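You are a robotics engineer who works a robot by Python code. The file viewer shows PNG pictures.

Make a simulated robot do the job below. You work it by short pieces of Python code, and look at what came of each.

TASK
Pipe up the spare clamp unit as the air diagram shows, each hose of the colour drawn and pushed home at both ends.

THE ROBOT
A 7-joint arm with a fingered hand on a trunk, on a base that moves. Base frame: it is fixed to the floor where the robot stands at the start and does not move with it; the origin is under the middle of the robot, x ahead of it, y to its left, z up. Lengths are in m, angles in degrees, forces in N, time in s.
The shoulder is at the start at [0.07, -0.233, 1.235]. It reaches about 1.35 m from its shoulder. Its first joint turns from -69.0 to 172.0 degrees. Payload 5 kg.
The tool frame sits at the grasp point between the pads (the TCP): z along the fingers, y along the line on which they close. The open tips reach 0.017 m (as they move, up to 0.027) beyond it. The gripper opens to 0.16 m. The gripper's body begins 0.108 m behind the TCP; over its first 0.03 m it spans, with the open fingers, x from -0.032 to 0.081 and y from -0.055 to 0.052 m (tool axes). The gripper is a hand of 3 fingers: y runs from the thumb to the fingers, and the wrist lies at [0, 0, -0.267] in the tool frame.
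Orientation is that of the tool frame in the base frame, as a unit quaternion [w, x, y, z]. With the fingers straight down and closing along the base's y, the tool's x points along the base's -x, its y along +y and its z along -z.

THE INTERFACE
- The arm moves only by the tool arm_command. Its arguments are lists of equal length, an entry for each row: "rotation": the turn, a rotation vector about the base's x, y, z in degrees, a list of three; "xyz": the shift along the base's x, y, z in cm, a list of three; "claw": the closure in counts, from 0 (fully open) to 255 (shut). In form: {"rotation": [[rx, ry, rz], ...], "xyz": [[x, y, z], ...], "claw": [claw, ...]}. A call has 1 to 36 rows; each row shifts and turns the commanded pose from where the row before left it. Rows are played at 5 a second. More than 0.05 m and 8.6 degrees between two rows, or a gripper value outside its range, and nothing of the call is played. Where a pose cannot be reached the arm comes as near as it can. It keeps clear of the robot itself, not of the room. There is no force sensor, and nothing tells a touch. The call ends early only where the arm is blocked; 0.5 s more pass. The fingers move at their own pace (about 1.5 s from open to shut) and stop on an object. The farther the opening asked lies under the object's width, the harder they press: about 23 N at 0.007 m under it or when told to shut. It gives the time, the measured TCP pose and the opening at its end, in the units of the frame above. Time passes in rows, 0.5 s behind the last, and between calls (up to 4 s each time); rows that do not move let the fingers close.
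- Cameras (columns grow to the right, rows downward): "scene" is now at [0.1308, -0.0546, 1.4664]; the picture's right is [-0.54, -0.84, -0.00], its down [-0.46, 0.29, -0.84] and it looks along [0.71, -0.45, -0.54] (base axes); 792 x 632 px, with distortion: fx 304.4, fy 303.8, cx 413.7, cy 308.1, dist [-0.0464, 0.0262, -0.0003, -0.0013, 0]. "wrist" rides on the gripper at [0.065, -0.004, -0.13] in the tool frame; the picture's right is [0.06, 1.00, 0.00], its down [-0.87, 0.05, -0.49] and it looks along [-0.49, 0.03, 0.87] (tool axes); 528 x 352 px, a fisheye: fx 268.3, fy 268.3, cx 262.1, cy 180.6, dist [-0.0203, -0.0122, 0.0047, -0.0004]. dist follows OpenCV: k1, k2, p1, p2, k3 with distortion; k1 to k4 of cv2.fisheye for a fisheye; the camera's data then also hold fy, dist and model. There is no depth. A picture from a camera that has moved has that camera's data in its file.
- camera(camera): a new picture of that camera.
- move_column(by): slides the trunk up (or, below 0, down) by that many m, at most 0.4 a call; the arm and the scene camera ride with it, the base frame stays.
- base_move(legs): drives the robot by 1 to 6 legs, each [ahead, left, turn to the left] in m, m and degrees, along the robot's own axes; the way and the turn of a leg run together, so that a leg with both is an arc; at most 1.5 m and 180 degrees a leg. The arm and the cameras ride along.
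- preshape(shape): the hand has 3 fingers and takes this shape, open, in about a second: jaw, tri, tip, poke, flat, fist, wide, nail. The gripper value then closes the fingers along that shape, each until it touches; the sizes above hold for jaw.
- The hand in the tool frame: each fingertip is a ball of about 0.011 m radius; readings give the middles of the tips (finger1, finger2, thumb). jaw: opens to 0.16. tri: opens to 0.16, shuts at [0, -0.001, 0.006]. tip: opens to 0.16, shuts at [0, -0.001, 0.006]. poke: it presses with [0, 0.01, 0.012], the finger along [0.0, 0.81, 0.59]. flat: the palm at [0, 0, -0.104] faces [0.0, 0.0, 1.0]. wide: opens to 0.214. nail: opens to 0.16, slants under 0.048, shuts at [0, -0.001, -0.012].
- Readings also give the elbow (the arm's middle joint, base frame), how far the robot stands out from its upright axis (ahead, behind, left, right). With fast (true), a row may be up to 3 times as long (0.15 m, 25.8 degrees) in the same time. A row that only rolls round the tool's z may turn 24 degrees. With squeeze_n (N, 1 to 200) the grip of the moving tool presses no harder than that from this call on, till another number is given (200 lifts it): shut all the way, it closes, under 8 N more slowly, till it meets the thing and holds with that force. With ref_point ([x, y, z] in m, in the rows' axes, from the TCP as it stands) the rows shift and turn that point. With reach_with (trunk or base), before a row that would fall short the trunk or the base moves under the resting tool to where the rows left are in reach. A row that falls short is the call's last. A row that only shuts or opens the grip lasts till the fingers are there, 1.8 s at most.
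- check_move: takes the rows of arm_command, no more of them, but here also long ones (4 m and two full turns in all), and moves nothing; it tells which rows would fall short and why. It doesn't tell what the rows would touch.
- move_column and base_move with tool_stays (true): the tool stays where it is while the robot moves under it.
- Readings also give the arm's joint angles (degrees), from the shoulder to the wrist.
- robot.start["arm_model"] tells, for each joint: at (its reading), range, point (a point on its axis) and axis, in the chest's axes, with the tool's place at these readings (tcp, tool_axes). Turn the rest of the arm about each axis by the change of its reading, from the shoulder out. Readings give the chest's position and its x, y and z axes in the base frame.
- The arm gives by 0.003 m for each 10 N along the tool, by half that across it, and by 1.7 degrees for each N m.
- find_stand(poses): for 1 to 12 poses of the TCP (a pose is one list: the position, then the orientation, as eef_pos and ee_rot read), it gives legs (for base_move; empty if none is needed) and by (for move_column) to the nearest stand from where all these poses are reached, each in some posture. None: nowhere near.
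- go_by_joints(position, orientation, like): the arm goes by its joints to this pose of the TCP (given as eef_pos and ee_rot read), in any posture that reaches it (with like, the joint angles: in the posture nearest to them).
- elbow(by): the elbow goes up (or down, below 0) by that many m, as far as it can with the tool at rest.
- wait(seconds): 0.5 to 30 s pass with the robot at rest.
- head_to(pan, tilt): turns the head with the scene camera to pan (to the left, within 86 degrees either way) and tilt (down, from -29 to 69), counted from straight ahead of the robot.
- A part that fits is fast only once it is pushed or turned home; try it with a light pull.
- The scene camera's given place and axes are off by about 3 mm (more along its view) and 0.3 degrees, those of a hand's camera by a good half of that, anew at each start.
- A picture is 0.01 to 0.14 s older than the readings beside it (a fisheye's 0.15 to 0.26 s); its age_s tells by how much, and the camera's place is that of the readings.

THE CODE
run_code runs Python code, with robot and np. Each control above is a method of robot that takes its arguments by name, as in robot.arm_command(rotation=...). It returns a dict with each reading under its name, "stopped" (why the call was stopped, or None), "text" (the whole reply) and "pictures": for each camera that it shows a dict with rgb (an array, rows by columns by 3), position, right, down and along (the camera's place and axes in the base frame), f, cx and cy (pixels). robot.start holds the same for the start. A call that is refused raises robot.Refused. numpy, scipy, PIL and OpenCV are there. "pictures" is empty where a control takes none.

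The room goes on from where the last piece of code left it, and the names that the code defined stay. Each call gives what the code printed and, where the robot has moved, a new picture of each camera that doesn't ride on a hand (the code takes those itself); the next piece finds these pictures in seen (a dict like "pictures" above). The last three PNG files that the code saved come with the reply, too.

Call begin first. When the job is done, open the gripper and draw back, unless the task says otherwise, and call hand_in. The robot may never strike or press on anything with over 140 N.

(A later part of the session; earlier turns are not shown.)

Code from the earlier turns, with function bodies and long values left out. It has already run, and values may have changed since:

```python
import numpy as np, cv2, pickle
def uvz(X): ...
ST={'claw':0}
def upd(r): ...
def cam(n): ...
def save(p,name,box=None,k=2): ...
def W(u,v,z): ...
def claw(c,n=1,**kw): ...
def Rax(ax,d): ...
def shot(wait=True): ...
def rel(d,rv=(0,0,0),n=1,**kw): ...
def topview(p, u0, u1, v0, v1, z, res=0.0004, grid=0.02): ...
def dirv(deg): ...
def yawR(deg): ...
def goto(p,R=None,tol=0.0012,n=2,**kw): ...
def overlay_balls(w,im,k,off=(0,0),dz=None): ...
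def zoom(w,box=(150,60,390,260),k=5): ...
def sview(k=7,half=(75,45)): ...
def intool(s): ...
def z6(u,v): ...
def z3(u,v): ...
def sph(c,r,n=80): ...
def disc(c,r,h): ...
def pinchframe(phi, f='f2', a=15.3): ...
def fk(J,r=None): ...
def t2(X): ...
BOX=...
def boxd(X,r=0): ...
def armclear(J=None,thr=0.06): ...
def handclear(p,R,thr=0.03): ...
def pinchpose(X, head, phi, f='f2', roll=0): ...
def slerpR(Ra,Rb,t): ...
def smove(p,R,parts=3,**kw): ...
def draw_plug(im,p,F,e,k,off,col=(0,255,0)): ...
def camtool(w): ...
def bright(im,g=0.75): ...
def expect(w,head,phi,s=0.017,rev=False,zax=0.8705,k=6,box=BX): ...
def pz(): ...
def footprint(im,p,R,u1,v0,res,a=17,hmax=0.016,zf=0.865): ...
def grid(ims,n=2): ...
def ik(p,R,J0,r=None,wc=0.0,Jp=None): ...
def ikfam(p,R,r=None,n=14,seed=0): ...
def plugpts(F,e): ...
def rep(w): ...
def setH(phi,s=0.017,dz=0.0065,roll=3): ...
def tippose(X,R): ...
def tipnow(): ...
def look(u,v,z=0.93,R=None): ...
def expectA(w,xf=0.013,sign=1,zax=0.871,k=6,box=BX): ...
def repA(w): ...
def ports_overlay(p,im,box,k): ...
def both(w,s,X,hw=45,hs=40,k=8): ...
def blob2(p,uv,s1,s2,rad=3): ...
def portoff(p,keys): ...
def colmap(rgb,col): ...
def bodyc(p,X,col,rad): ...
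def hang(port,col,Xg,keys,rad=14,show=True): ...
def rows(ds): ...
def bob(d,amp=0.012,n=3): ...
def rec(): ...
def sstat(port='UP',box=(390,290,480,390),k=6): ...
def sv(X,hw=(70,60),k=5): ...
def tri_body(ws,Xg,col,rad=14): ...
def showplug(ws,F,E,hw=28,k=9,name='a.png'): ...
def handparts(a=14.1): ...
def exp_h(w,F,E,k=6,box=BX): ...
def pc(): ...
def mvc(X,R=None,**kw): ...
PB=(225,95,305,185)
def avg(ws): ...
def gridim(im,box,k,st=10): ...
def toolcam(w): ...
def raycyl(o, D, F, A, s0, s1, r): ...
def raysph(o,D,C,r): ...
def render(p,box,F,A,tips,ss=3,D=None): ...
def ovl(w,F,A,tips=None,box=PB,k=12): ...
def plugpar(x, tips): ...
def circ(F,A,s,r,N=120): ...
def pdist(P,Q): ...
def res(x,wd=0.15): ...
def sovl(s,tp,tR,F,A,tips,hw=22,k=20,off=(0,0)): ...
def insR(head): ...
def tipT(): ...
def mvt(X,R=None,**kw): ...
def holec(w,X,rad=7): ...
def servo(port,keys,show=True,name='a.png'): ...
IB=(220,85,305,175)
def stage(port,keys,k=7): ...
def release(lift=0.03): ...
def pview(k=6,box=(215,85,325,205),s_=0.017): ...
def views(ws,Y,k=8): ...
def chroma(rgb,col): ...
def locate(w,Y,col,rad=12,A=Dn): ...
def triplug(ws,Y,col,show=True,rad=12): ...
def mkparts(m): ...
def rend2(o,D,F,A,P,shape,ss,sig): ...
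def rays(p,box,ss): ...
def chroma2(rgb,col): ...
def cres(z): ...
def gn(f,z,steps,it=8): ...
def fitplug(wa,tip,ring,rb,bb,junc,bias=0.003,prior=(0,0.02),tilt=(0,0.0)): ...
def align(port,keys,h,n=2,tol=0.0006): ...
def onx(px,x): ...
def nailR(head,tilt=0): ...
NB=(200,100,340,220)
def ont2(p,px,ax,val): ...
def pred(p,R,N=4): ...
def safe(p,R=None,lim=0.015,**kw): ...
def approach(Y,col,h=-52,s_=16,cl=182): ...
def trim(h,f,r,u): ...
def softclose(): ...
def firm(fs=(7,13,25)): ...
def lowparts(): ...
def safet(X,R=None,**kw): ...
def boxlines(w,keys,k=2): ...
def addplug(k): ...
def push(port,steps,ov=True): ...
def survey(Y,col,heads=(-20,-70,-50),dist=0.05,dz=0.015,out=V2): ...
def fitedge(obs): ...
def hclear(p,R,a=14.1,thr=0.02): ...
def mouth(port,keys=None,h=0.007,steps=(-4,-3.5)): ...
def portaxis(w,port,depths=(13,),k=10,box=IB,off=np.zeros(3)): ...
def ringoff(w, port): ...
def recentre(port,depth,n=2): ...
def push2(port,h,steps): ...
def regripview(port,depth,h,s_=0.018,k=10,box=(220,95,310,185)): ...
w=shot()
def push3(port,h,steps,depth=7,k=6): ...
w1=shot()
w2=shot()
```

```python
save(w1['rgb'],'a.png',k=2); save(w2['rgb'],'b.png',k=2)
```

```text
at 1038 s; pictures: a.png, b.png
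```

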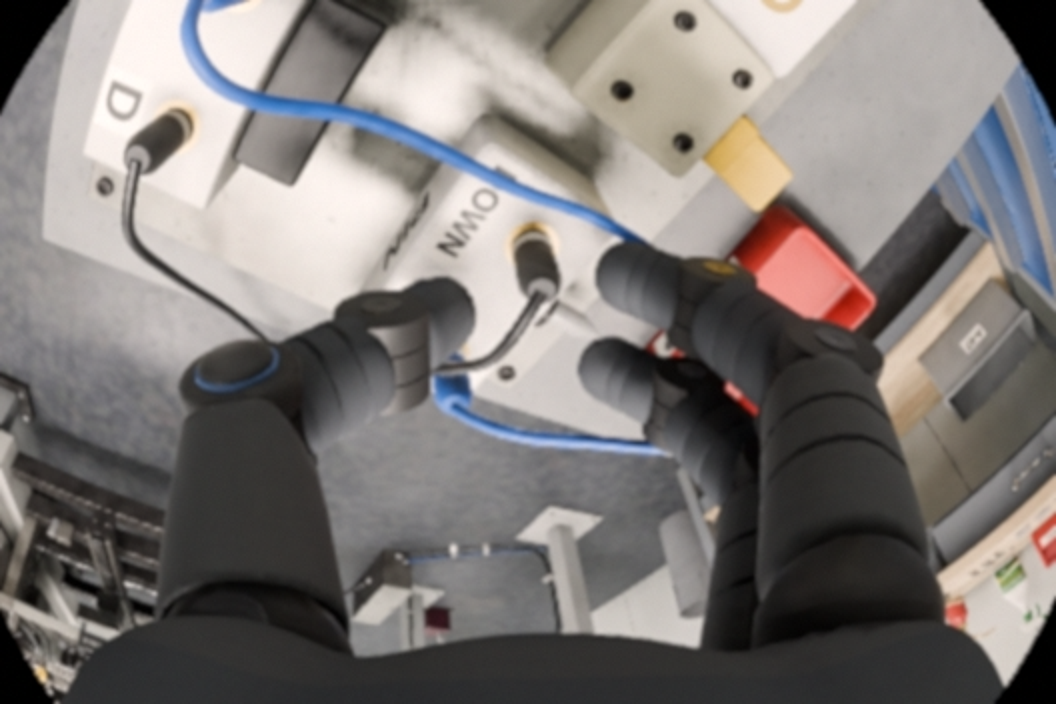

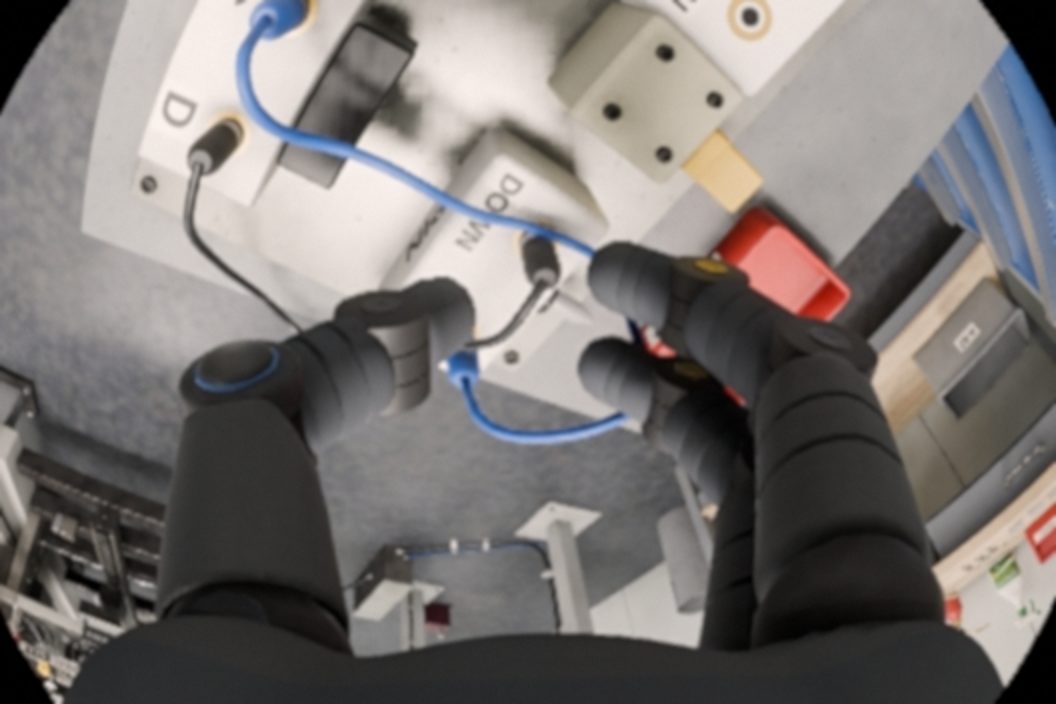

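```python
addplug('DOWN')
rel([0,0,0.04],n=4); w1=shot(); rel([0,0,0.04],n=3); w2=shot()
save(w1['rgb'],'a.png',k=2); save(w2['rgb'],'b.png',k=2)
print(uvz(ST['p']),NB,PB,IB)
```

```text
[ 0.6291 -0.2004  1.0463] (200, 100, 340, 220) (225, 95, 305, 185) (220, 85, 305, 175)
at 1041 s; pictures: scene, a.png, b.png
```

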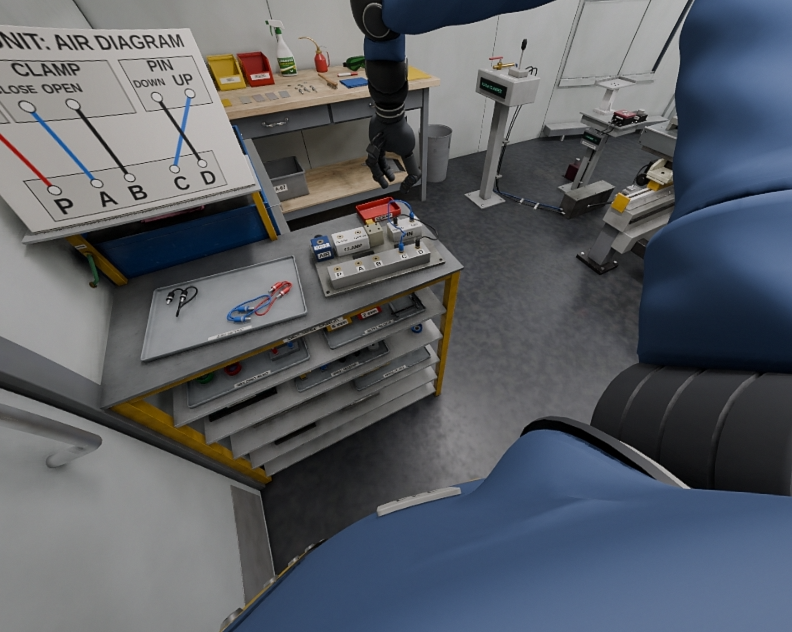

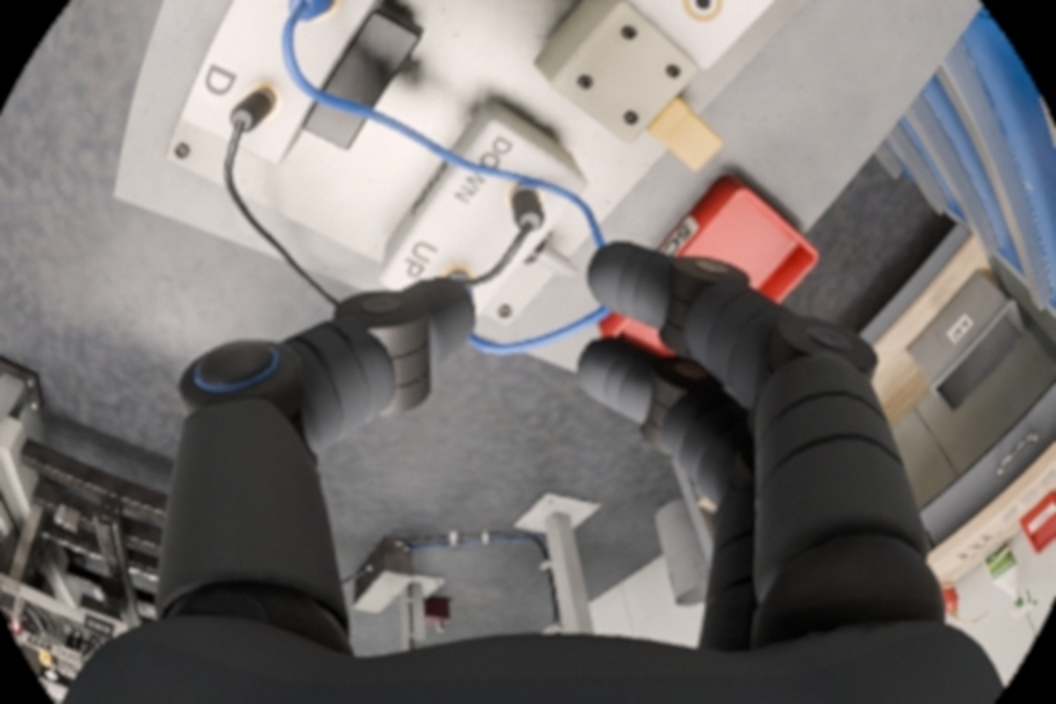

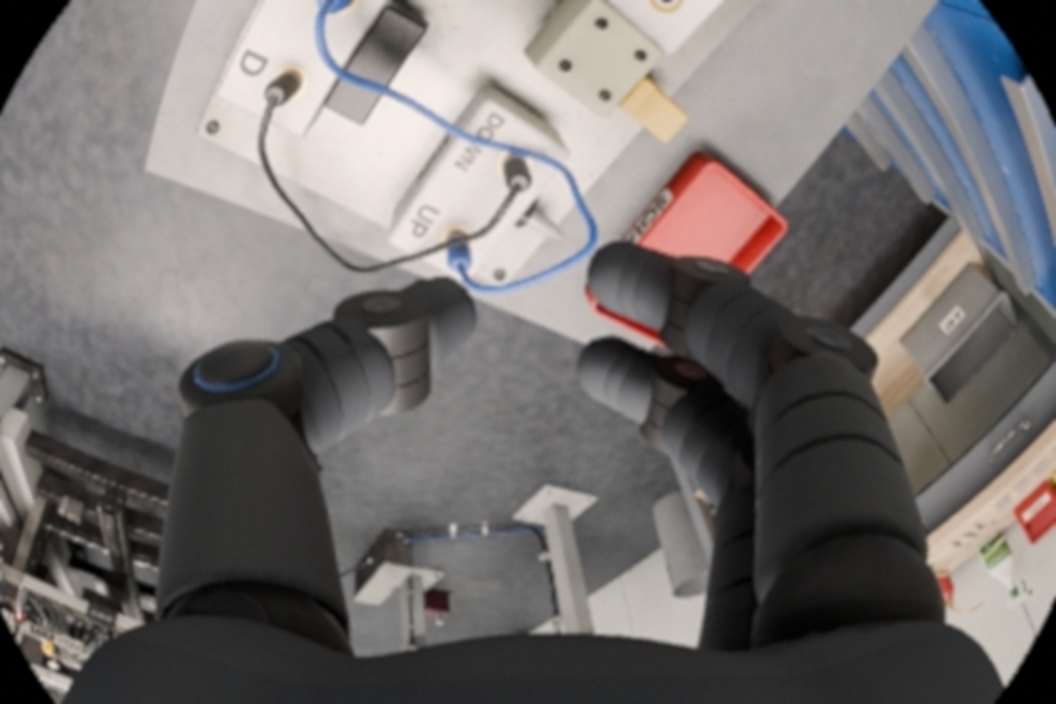

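```python
safe(W(0.80,-0.12,1.06),yawR(-10))
upd(robot.preshape(shape='nail')); claw(226,squeeze_n=5)
safe(W(1.02,-0.12,1.03),yawR(-10))
wT1=shot()
safe(W(1.21,-0.16,0.97),yawR(-10))
wT2=shot()
save(wT1['rgb'],'a.png',k=2); save(wT2['rgb'],'b.png',k=2)
save(topview(wT2,1.13,1.33,-0.27,-0.08,0.870,res=0.00022,grid=0.02),'c.png',k=1)
```

```text
at [ 0.7003 -0.4087  1.0586] err mm [-0.1 -3.8 -1.4] deg 0.3 w 0.0294 J [125.6, 28.4, -119.5, 104.6, -71.8, 26.6, 83.7]
claw 226 w 0.0182 [[0.0154, 0.0183, -0.0121], [-0.0154, 0.0185, -0.0117], [0.0005, -0.0209, -0.0133]]
at [ 0.9069 -0.4835  1.0297] err mm [ 1.9  2.  -0.3] deg 0.3 w 0.0181 J [119.8, 9.8, -113.5, 95.4, -69.4, 27.2, 95.6]
pred {'bracket': 0.047} [ 110.  -10. -112.   69.  -73.   28.   90.]
at [ 1.0661 -0.5923  0.9717] err mm [-1.1  0.   1.7] deg 0.5 w 0.0181 J [113.5, -10.4, -115.9, 71.1, -68.3, 30.9, 93.9]
at 1053 s; pictures: scene, a.png, b.png, c.png
```

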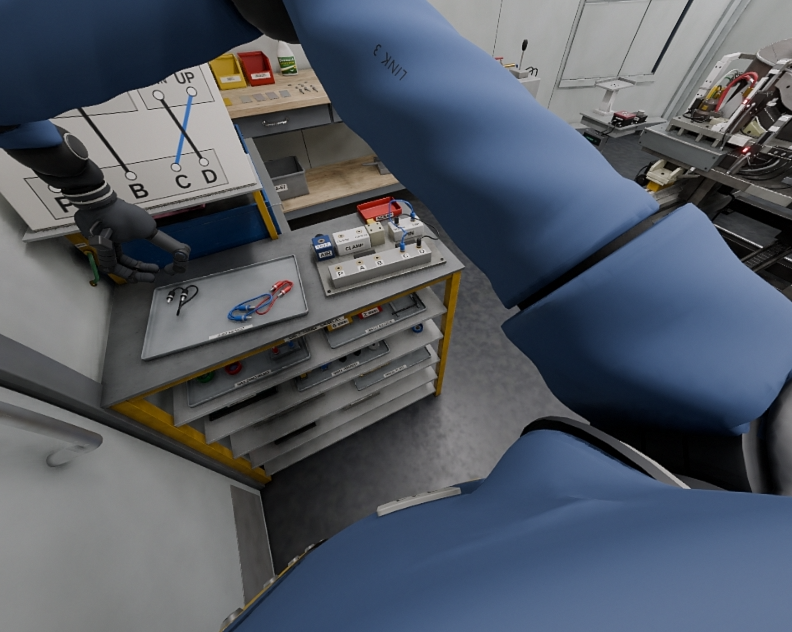

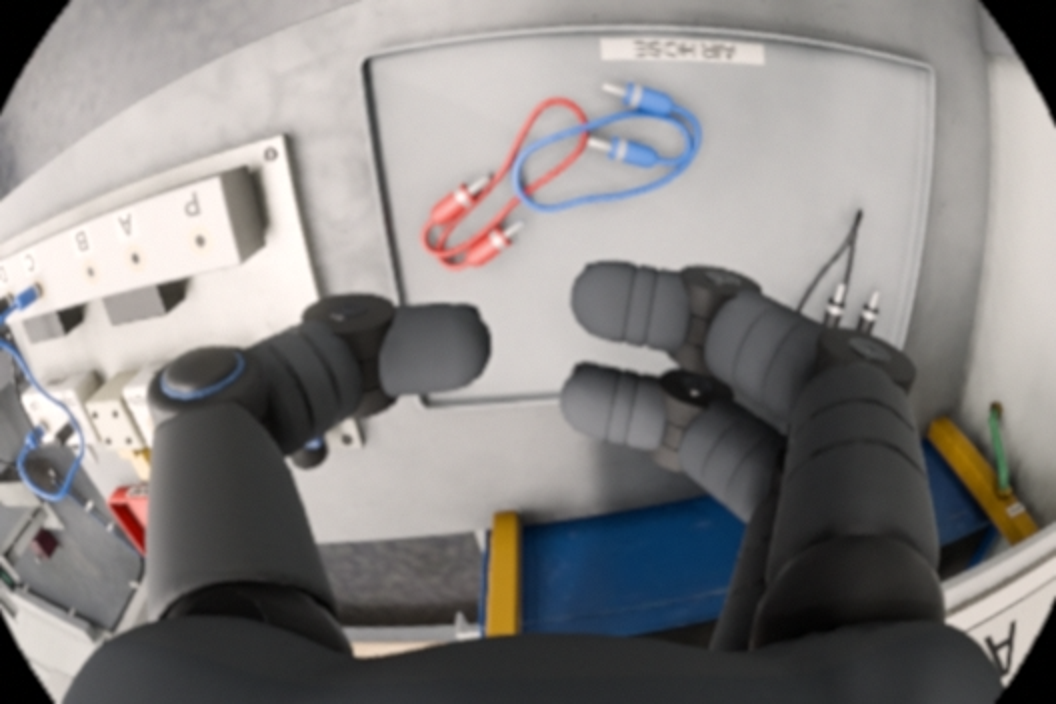

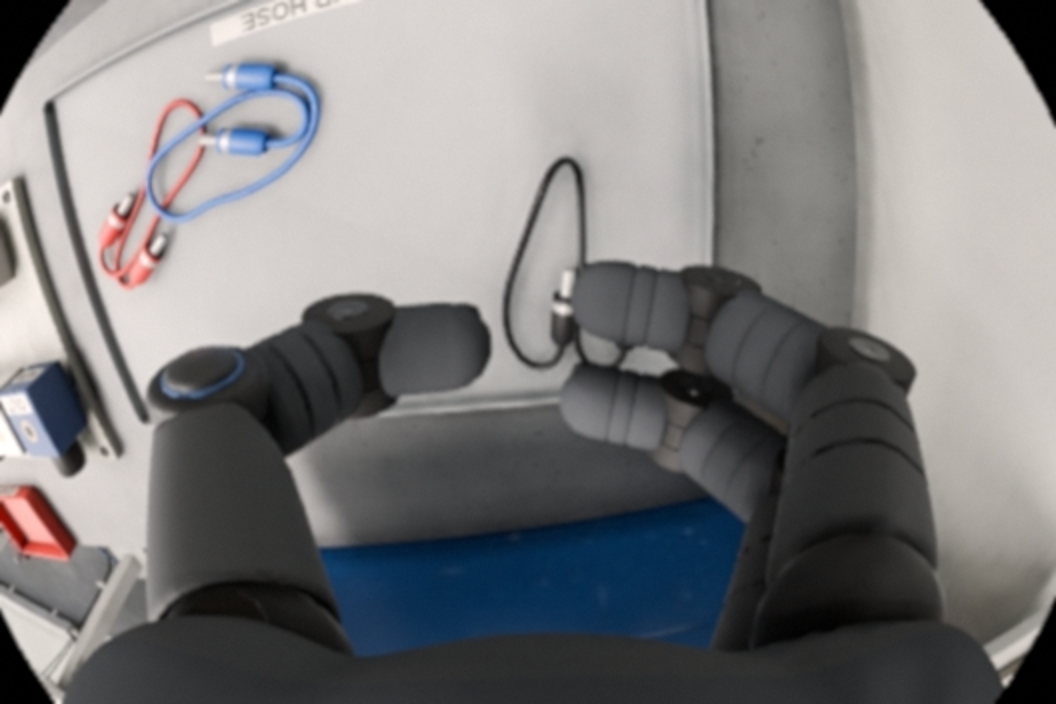

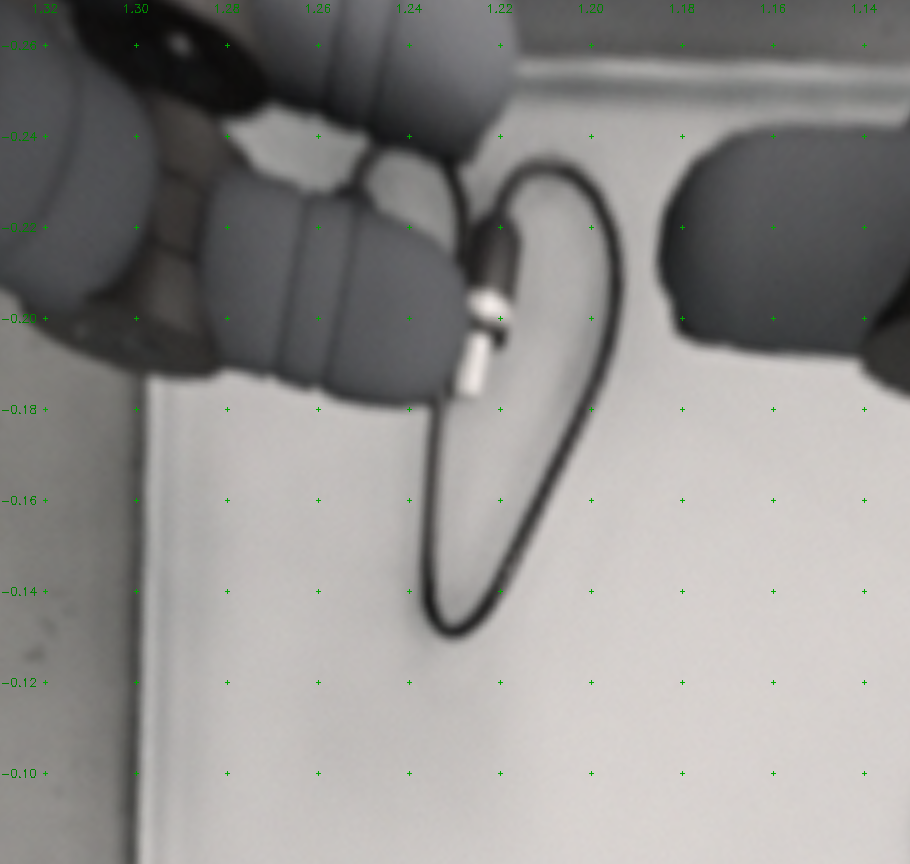

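```python
Rn=nailR(81,6)
safe(W(1.2227,-0.2074,0.93),Rn); w1=shot()
safe(W(1.2227,-0.2074,0.895),Rn,step=0.01); w=shot()
save(np.hstack([expectA(w1,xf=0.0115,box=NB),expectA(w,xf=0.0115,box=NB)]),'a.png',k=1)
save(topview(w1,1.17,1.30,-0.26,-0.14,0.871,res=0.00015,grid=0.01),'b.png',k=1)
```

```text
pred {'card': 0.028, 'h_shelf': 0.0, 'h_card': 0.019} [ 109.   -9. -117.   66.  -62.   29.   90.]
Traceback (most recent call last):
  File "code196", line 2, in <module>
    safe(W(1.2227,-0.2074,0.93),Rn); w1=shot()
    ~~~~^^^^^^^^^^^^^^^^^^^^^^^^^^^
  File "code136", line 14, in safe
    if any(v<lim for k,v in o.items() if not k.startswith('h_')) or any(v<0.004 for k,v in o.items() if k.startswith('h_')): raise RuntimeError('too close')
                                                                                                                             ^^^^^^^^^^^^^^^^^^^^^^^^^^^^^^^
RuntimeError: too close
at 1053 s; pictures: none, as the robot has not moved
```

```python
for k in ('shelf','card','card2','post','wall','bracket'): print(k,BOX[k][0].__name__,BOX[k][1:])
print(t2(W(1.2227,-0.2074,0.93)))
for z in (0.97,0.93,0.895,0.868):
    print(z,handclear(W(1.2227,-0.2074,z),Rn,0.04))
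sc=cam('scene')
im=bright(zoom(wT2,(0,0,528,352),3),0.7)
save(im,'a.png',k=1)
```

```text
shelf t2 ([np.float64(0.9251053291284722), np.float64(-0.5469958645547539), 1.045], [1.4, np.float64(-0.34699586455475384), 1.075])
card t2 ([np.float64(0.9251053291284722), np.float64(-0.5469958645547539), 1.07], [1.4, np.float64(-0.37699586455475387), 1.2])
card2 t2 ([np.float64(0.9251053291284722), np.float64(-0.5469958645547539), 1.2], [1.4, np.float64(-0.4369958645547538), 1.34])
post t2 ([np.float64(0.9251053291284722), np.float64(-0.47699586455475385), 0.86], [np.float64(0.9651053291284722), np.float64(-0.42699586455475386), 1.06])
wall t2 ([1.365, -2, 0], [2, 2, 3])
bracket t2 ([1.13, -0.27, 1.44], [1.4, -0.23, 1.53])
[ 1.2032 -0.3006  0.93  ]
0.97 {'shelf': (0.011, 'f2prox'), 'card': (0.019, 'box')}
0.93 {'shelf': (0.0, 'box'), 'card': (0.019, 'box')}
0.895 {'table': (0.013, 'tnail'), 'shelf': (0.0, 'box'), 'card': (0.02, 'box')}
0.868 {'table': (0.0, 'f1tip'), 'shelf': (0.001, 'box'), 'card': (0.032, 'wrist')}
at 1053 s; pictures: a.png
```

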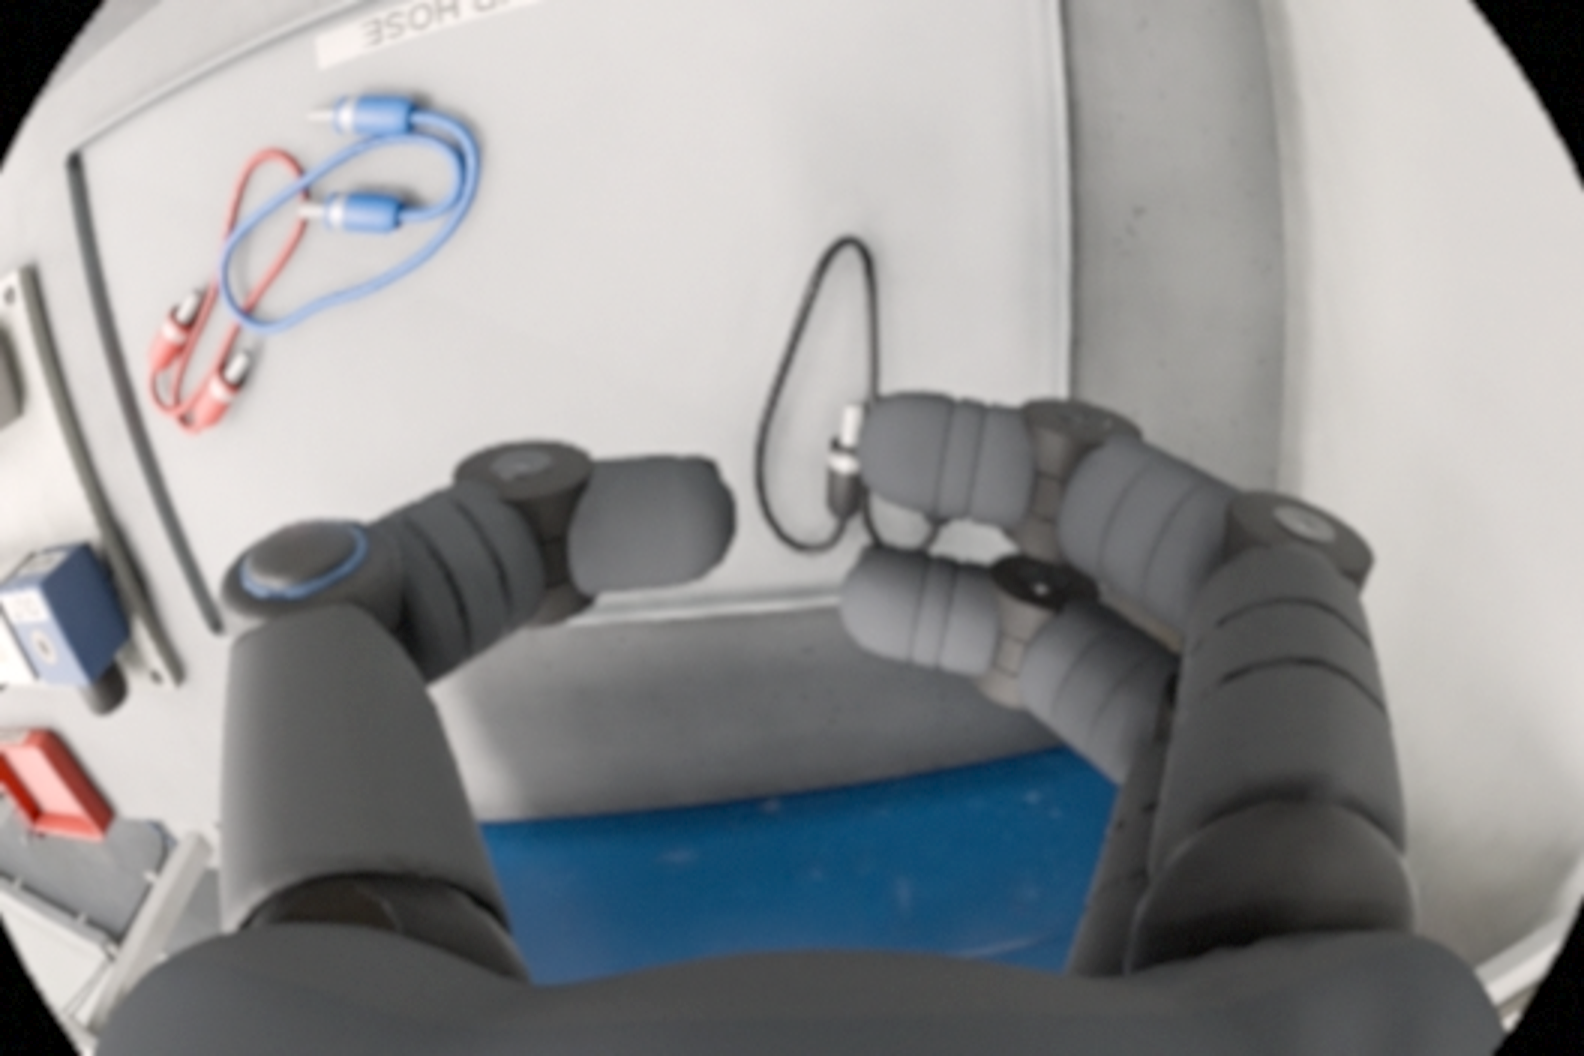

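```python
def nailP(head,tilt=0,pitch=0):
    R=nailR(head,tilt); ax=np.cross([0,0,1.],dirv(head)); return Rax(ax,pitch)@R
Rn=nailP(81,6,10); print('wrist dir',uvz(-Rn[:,2]))
for z in (0.97,0.93,0.895,0.868): print(z,handclear(W(1.2227,-0.2074,z),Rn,0.04))
safe(W(1.21,-0.16,0.94),Rn)
safe(W(1.2227,-0.2074,0.92),Rn,step=0.015); w1=shot()
safe(W(1.2227,-0.2074,0.895),Rn,step=0.01); w=shot()
save(np.hstack([expectA(w1,xf=0.0115,box=NB),expectA(w,xf=0.0115,box=NB)]),'a.png',k=1)
save(topview(w1,1.17,1.30,-0.26,-0.14,0.871,res=0.00015,grid=0.01),'b.png',k=1)
```

```text
wrist dir [-0.0762  0.1869  0.9794]
0.97 {'shelf': (0.022, 'f2mj')}
0.93 {'shelf': (0.014, 'box')}
0.895 {'table': (0.012, 'tnail'), 'shelf': (0.014, 'box')}
0.868 {'table': (0.0, 'f1tip'), 'shelf': (0.021, 'box')}
at [ 1.0688 -0.5922  0.9398] err mm [ 1.6  0.1 -0.2] deg 0.4 w 0.0181 J [112.3, -6.4, -114.5, 82.1, -61.9, 14.8, 100.3]
pred {'h_shelf': 0.014} [ 110.   -9. -117.   73.  -60.   17.   95.]
at [ 1.059  -0.6412  0.9189] err mm [-2.6 -0.1 -1.1] deg 0.5 w 0.0181 J [109.8, -8.8, -117.3, 73.9, -60.1, 16.3, 95.1]
pred {'h_shelf': 0.014, 'h_table': 0.012} [ 108.   -9. -118.   73.  -59.   15.   95.]
at [ 1.0625 -0.6412  0.8946] err mm [ 0.9 -0.1 -0.4] deg 0.2 w 0.0181 J [108.0, -9.3, -117.7, 73.3, -59.7, 14.7, 95.6]
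tcp over [ 1.2207 -0.2077  0.9195]
tcp over [ 1.2244 -0.2073  0.8943]
at 1057 s; pictures: scene, a.png, b.png
```

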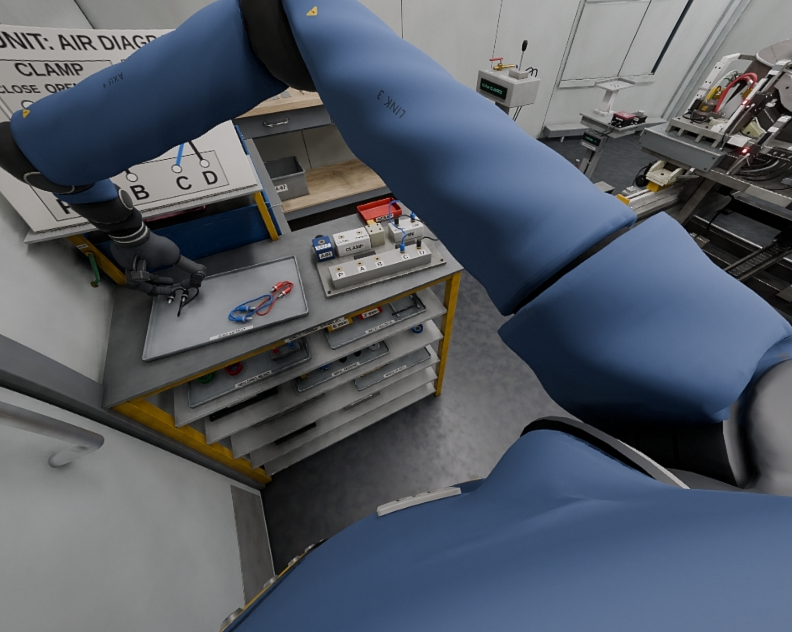

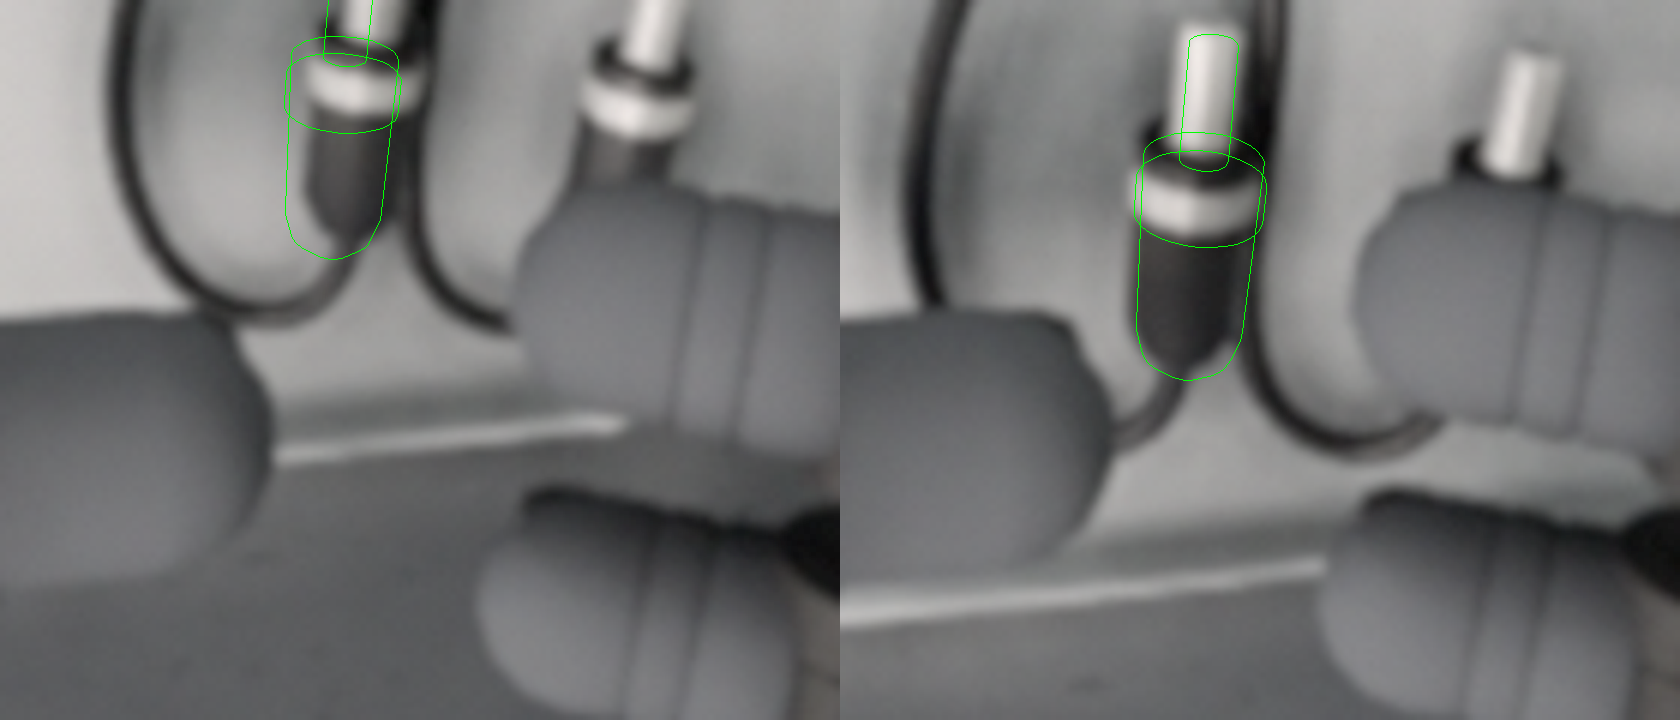

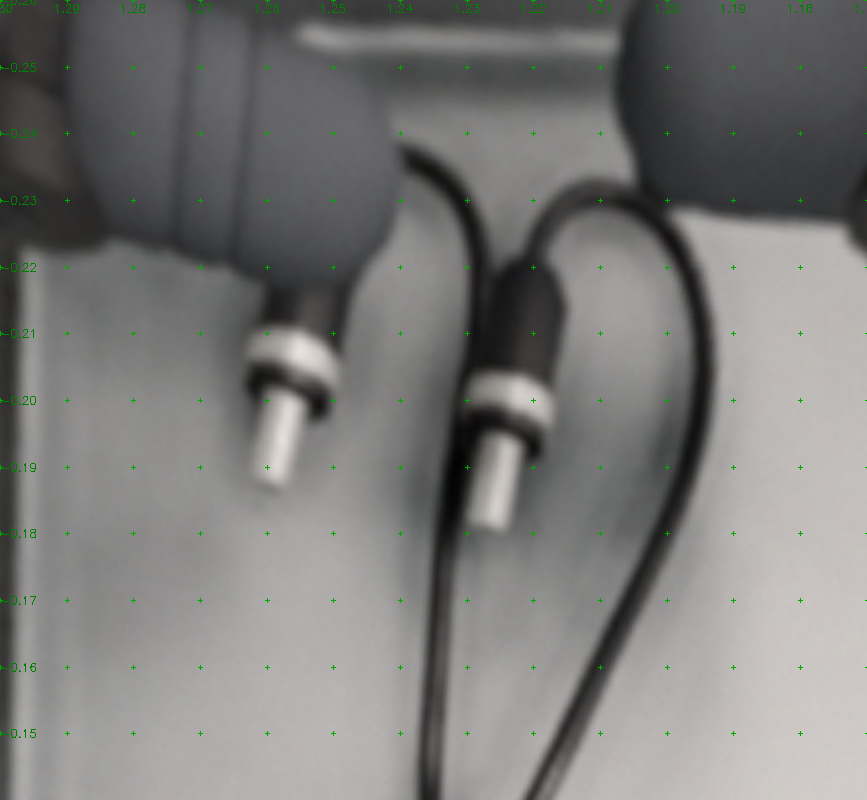

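```python
rel(W(-0.0007,0.0005,-0.0155),n=3); w1=shot(); a=expectA(w1,xf=0.0115,box=NB,k=4)
rel([0,0,0.8695-camtool(w1)[0][2]],n=3); w2=shot(); b=expectA(w2,xf=0.0115,box=NB,k=4)
claw(255,n=2,squeeze_n=5); w3=shot(); c3=expectA(w3,xf=0.0115,box=NB,k=4); print(ST['r']['fingertips'])
save(np.hstack([a,b,c3]),'a.png',k=1)
```

```text
tcp over [ 1.2235 -0.2071  0.8791]
tcp over [ 1.2234 -0.2066  0.8704]
claw 255 w 0.0031 [[0.0151, 0.0121, -0.0108], [-0.0144, 0.0111, -0.0113], [0.0002, -0.015, -0.012]]
tcp over [ 1.2235 -0.2066  0.8706]
[[0.0151, 0.0121, -0.0108], [-0.0144, 0.0111, -0.0113], [0.0002, -0.015, -0.012]]
at 1062 s; pictures: scene, a.png
```

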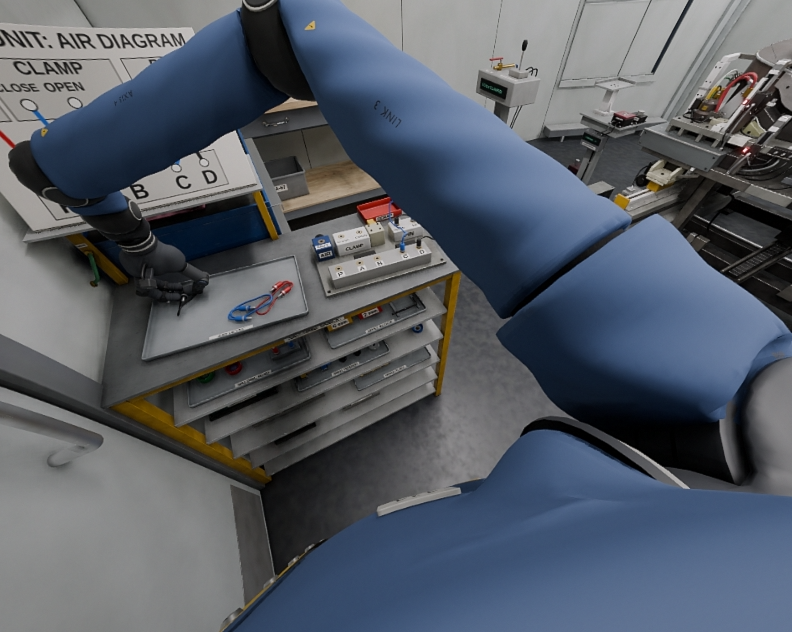

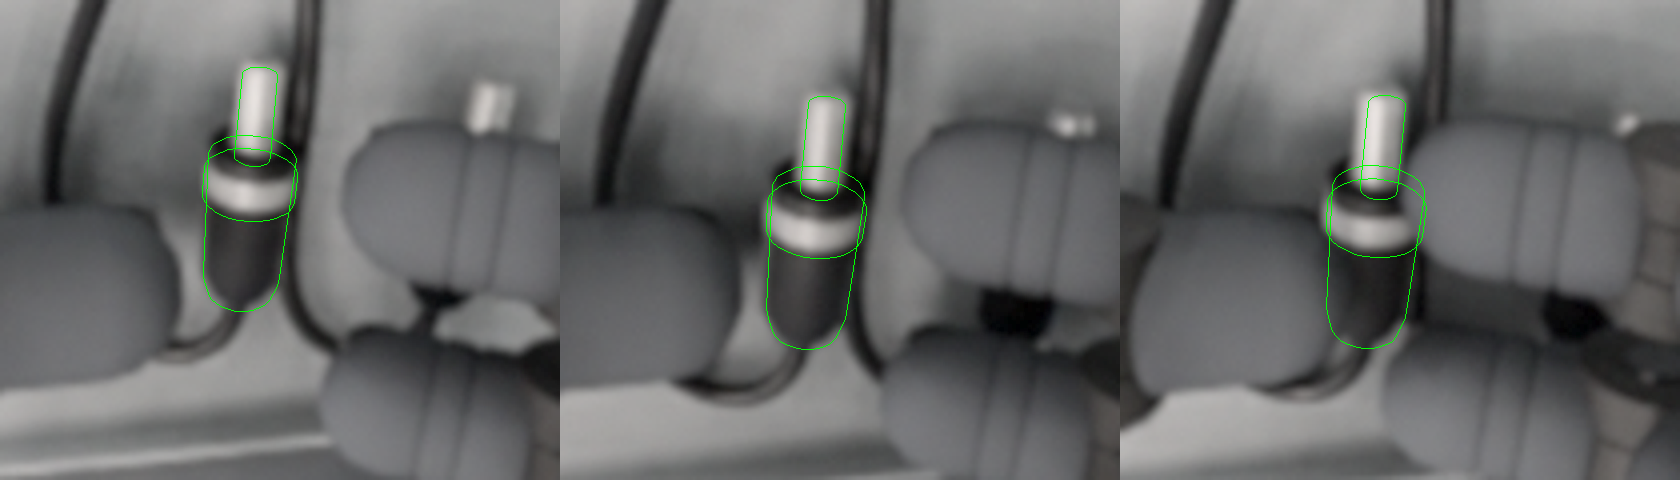

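```python
rel([0,0,0.005],n=2); w1=shot()
rel(W(-0.04,0.012,0),n=6); w2=shot()
save(np.hstack([bright(zoom(w_,(170,60,380,240),4),0.8) for w_ in (w1,w2)]),'a.png',k=1); print(ST['r']['fingertips'])
```

```text
[[0.016, 0.0128, -0.011], [-0.0144, 0.0093, -0.0127], [0.0, -0.0156, -0.0129]]
at 1065 s; pictures: scene, a.png
```

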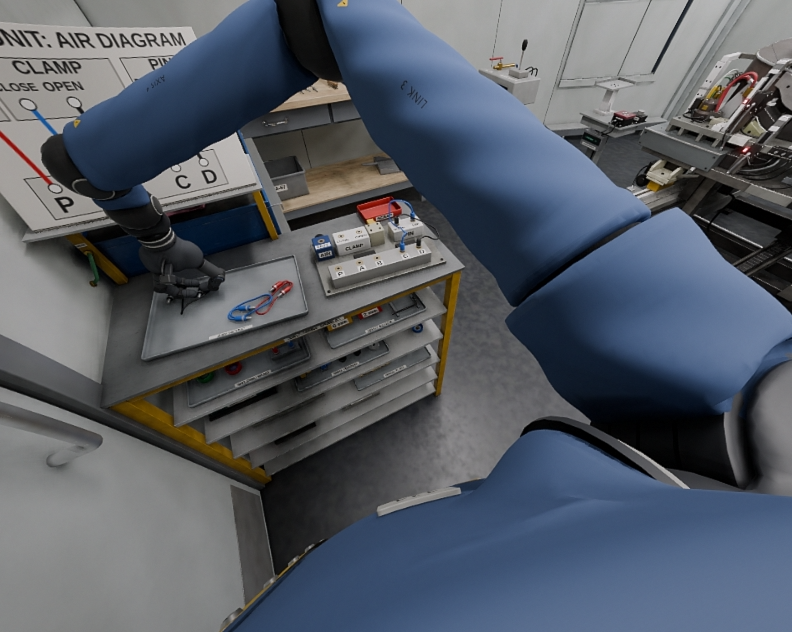

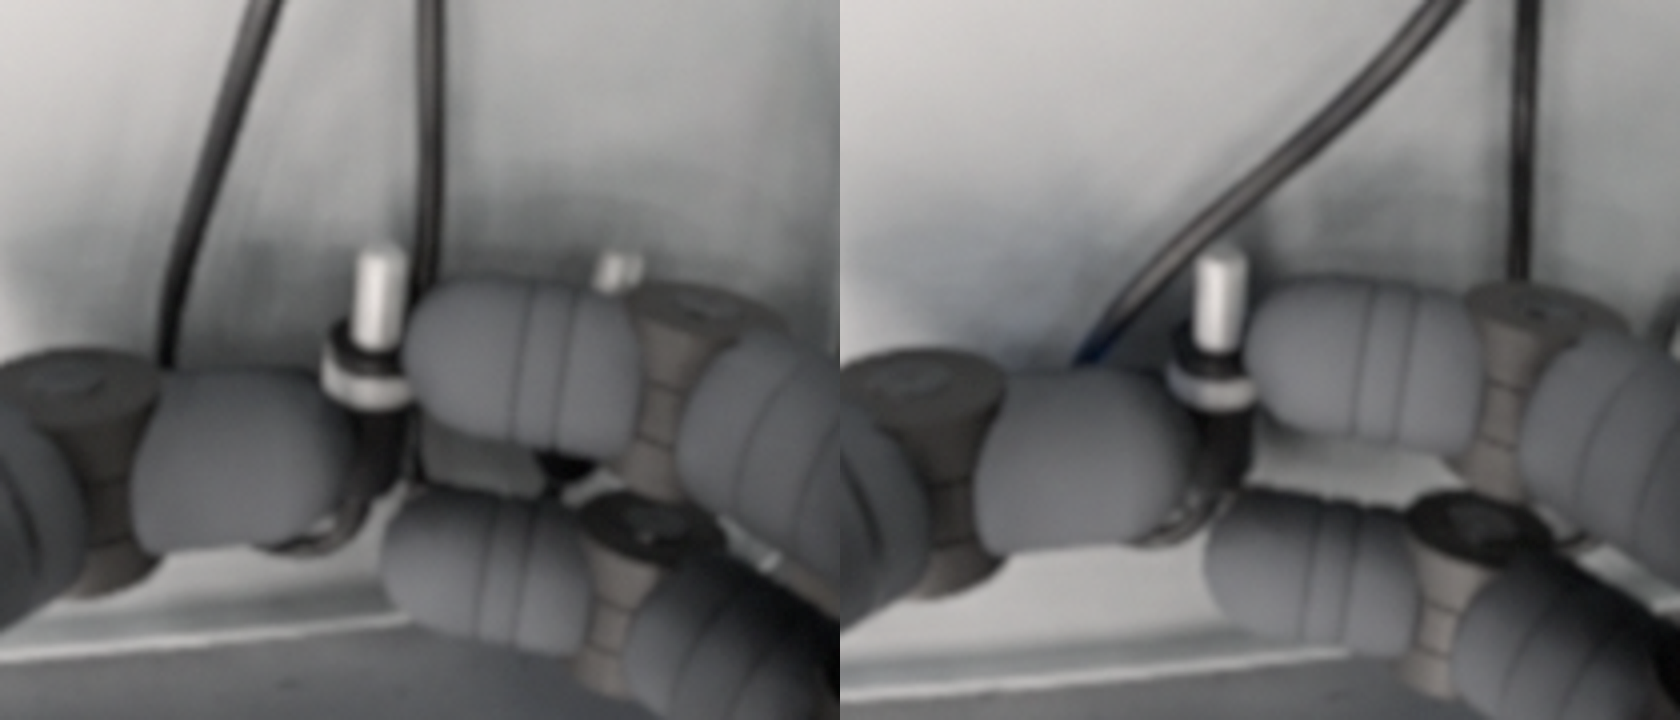

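```python
rel([0,0,0.008],n=2)
rel(W(-0.02,0.03,0),n=5); w1=shot()
rel(W(0.012,0.085,0),n=10); w2=shot()
save(w1['rgb'],'a.png',k=2); save(w2['rgb'],'b.png',k=2); print(ST['r']['fingertips'],uvz(ST['p']))
```

```text
[[0.016, 0.0128, -0.011], [-0.0144, 0.0093, -0.0127], [0.0002, -0.0146, -0.0122]] [ 1.1732 -0.081   0.8847]
at 1071 s; pictures: scene, a.png, b.png
```

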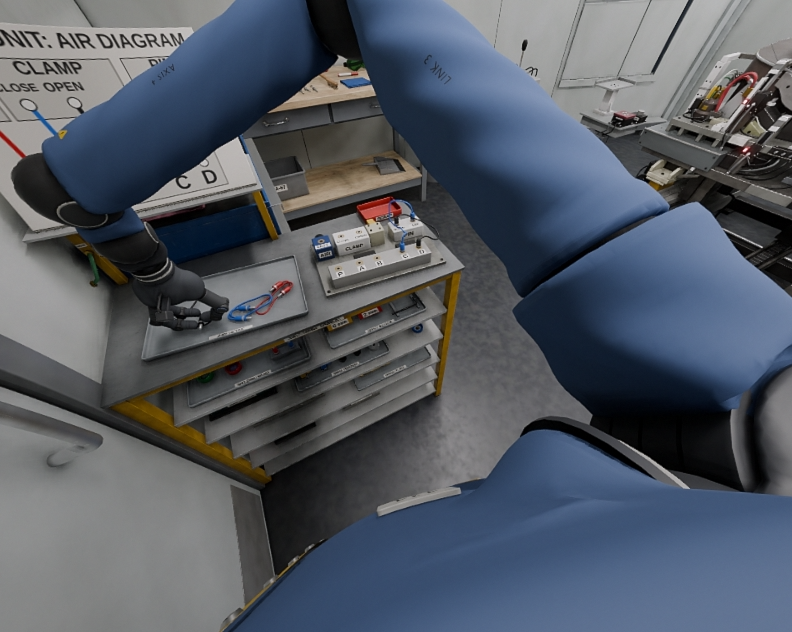

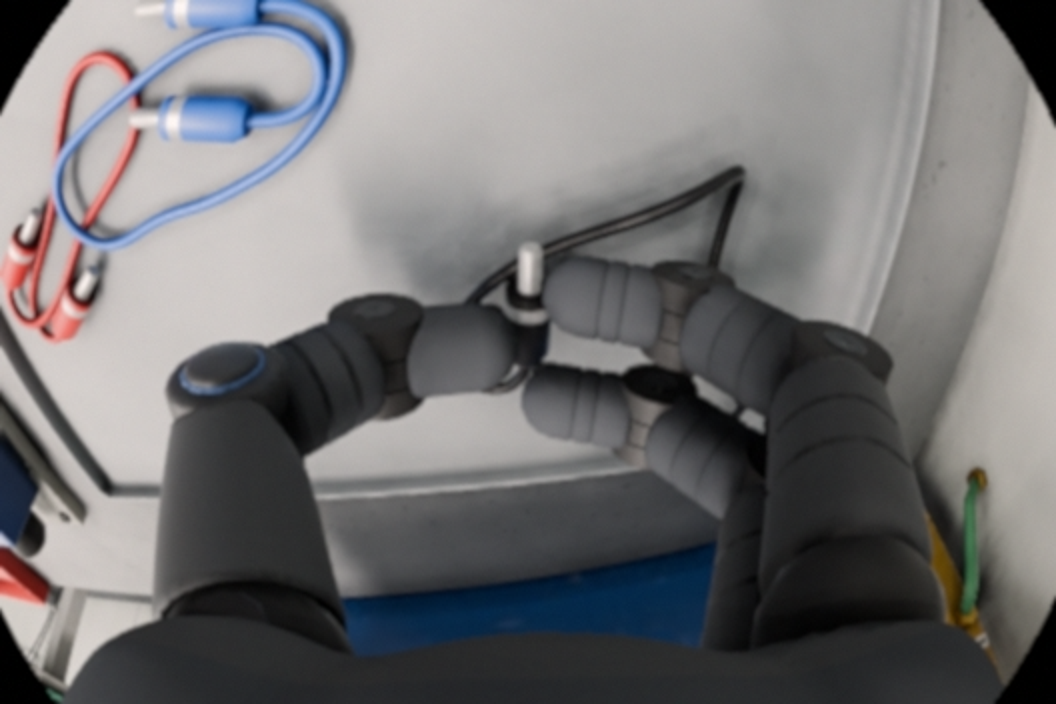

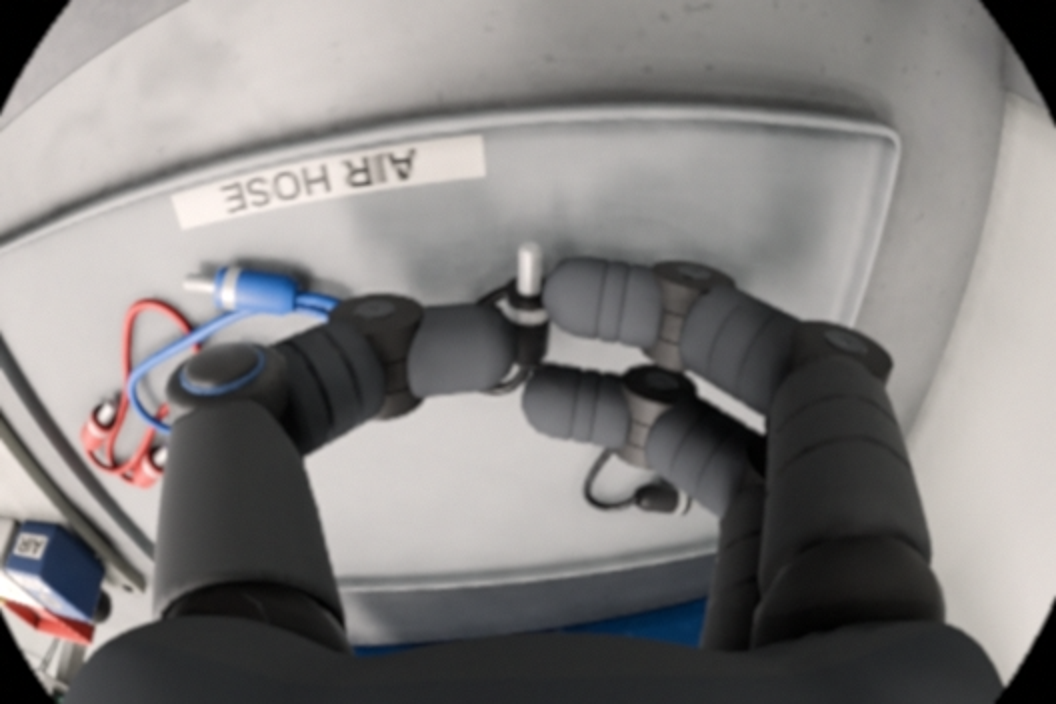

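```python
w0=shot(); claw(255,n=3,squeeze_n=10); w1=shot()
rows([[0,0,0.025],[0,0,-0.025],[0,0,0.025],[0,0,-0.025],[0,0,0.02]]); robot.wait(seconds=3); w2=shot()
save(np.hstack([gridim(bright(zoom(w_,(225,105,305,205),7),0.6),(225,105,305,205),7) for w_ in (w0,w1,w2)]),'a.png',k=1); print(ST['r']['fingertips'],uvz(ST['p']))
```

```text
claw 255 w 0.0007 [[0.016, 0.0128, -0.011], [-0.0155, 0.0053, -0.0143], [0.0002, -0.0146, -0.0122]]
[[0.016, 0.0128, -0.011], [-0.0155, 0.0053, -0.0143], [-0.0002, -0.0139, -0.0122]] [ 1.1747 -0.0793  0.9028]
at 1078 s; pictures: scene, a.png
```

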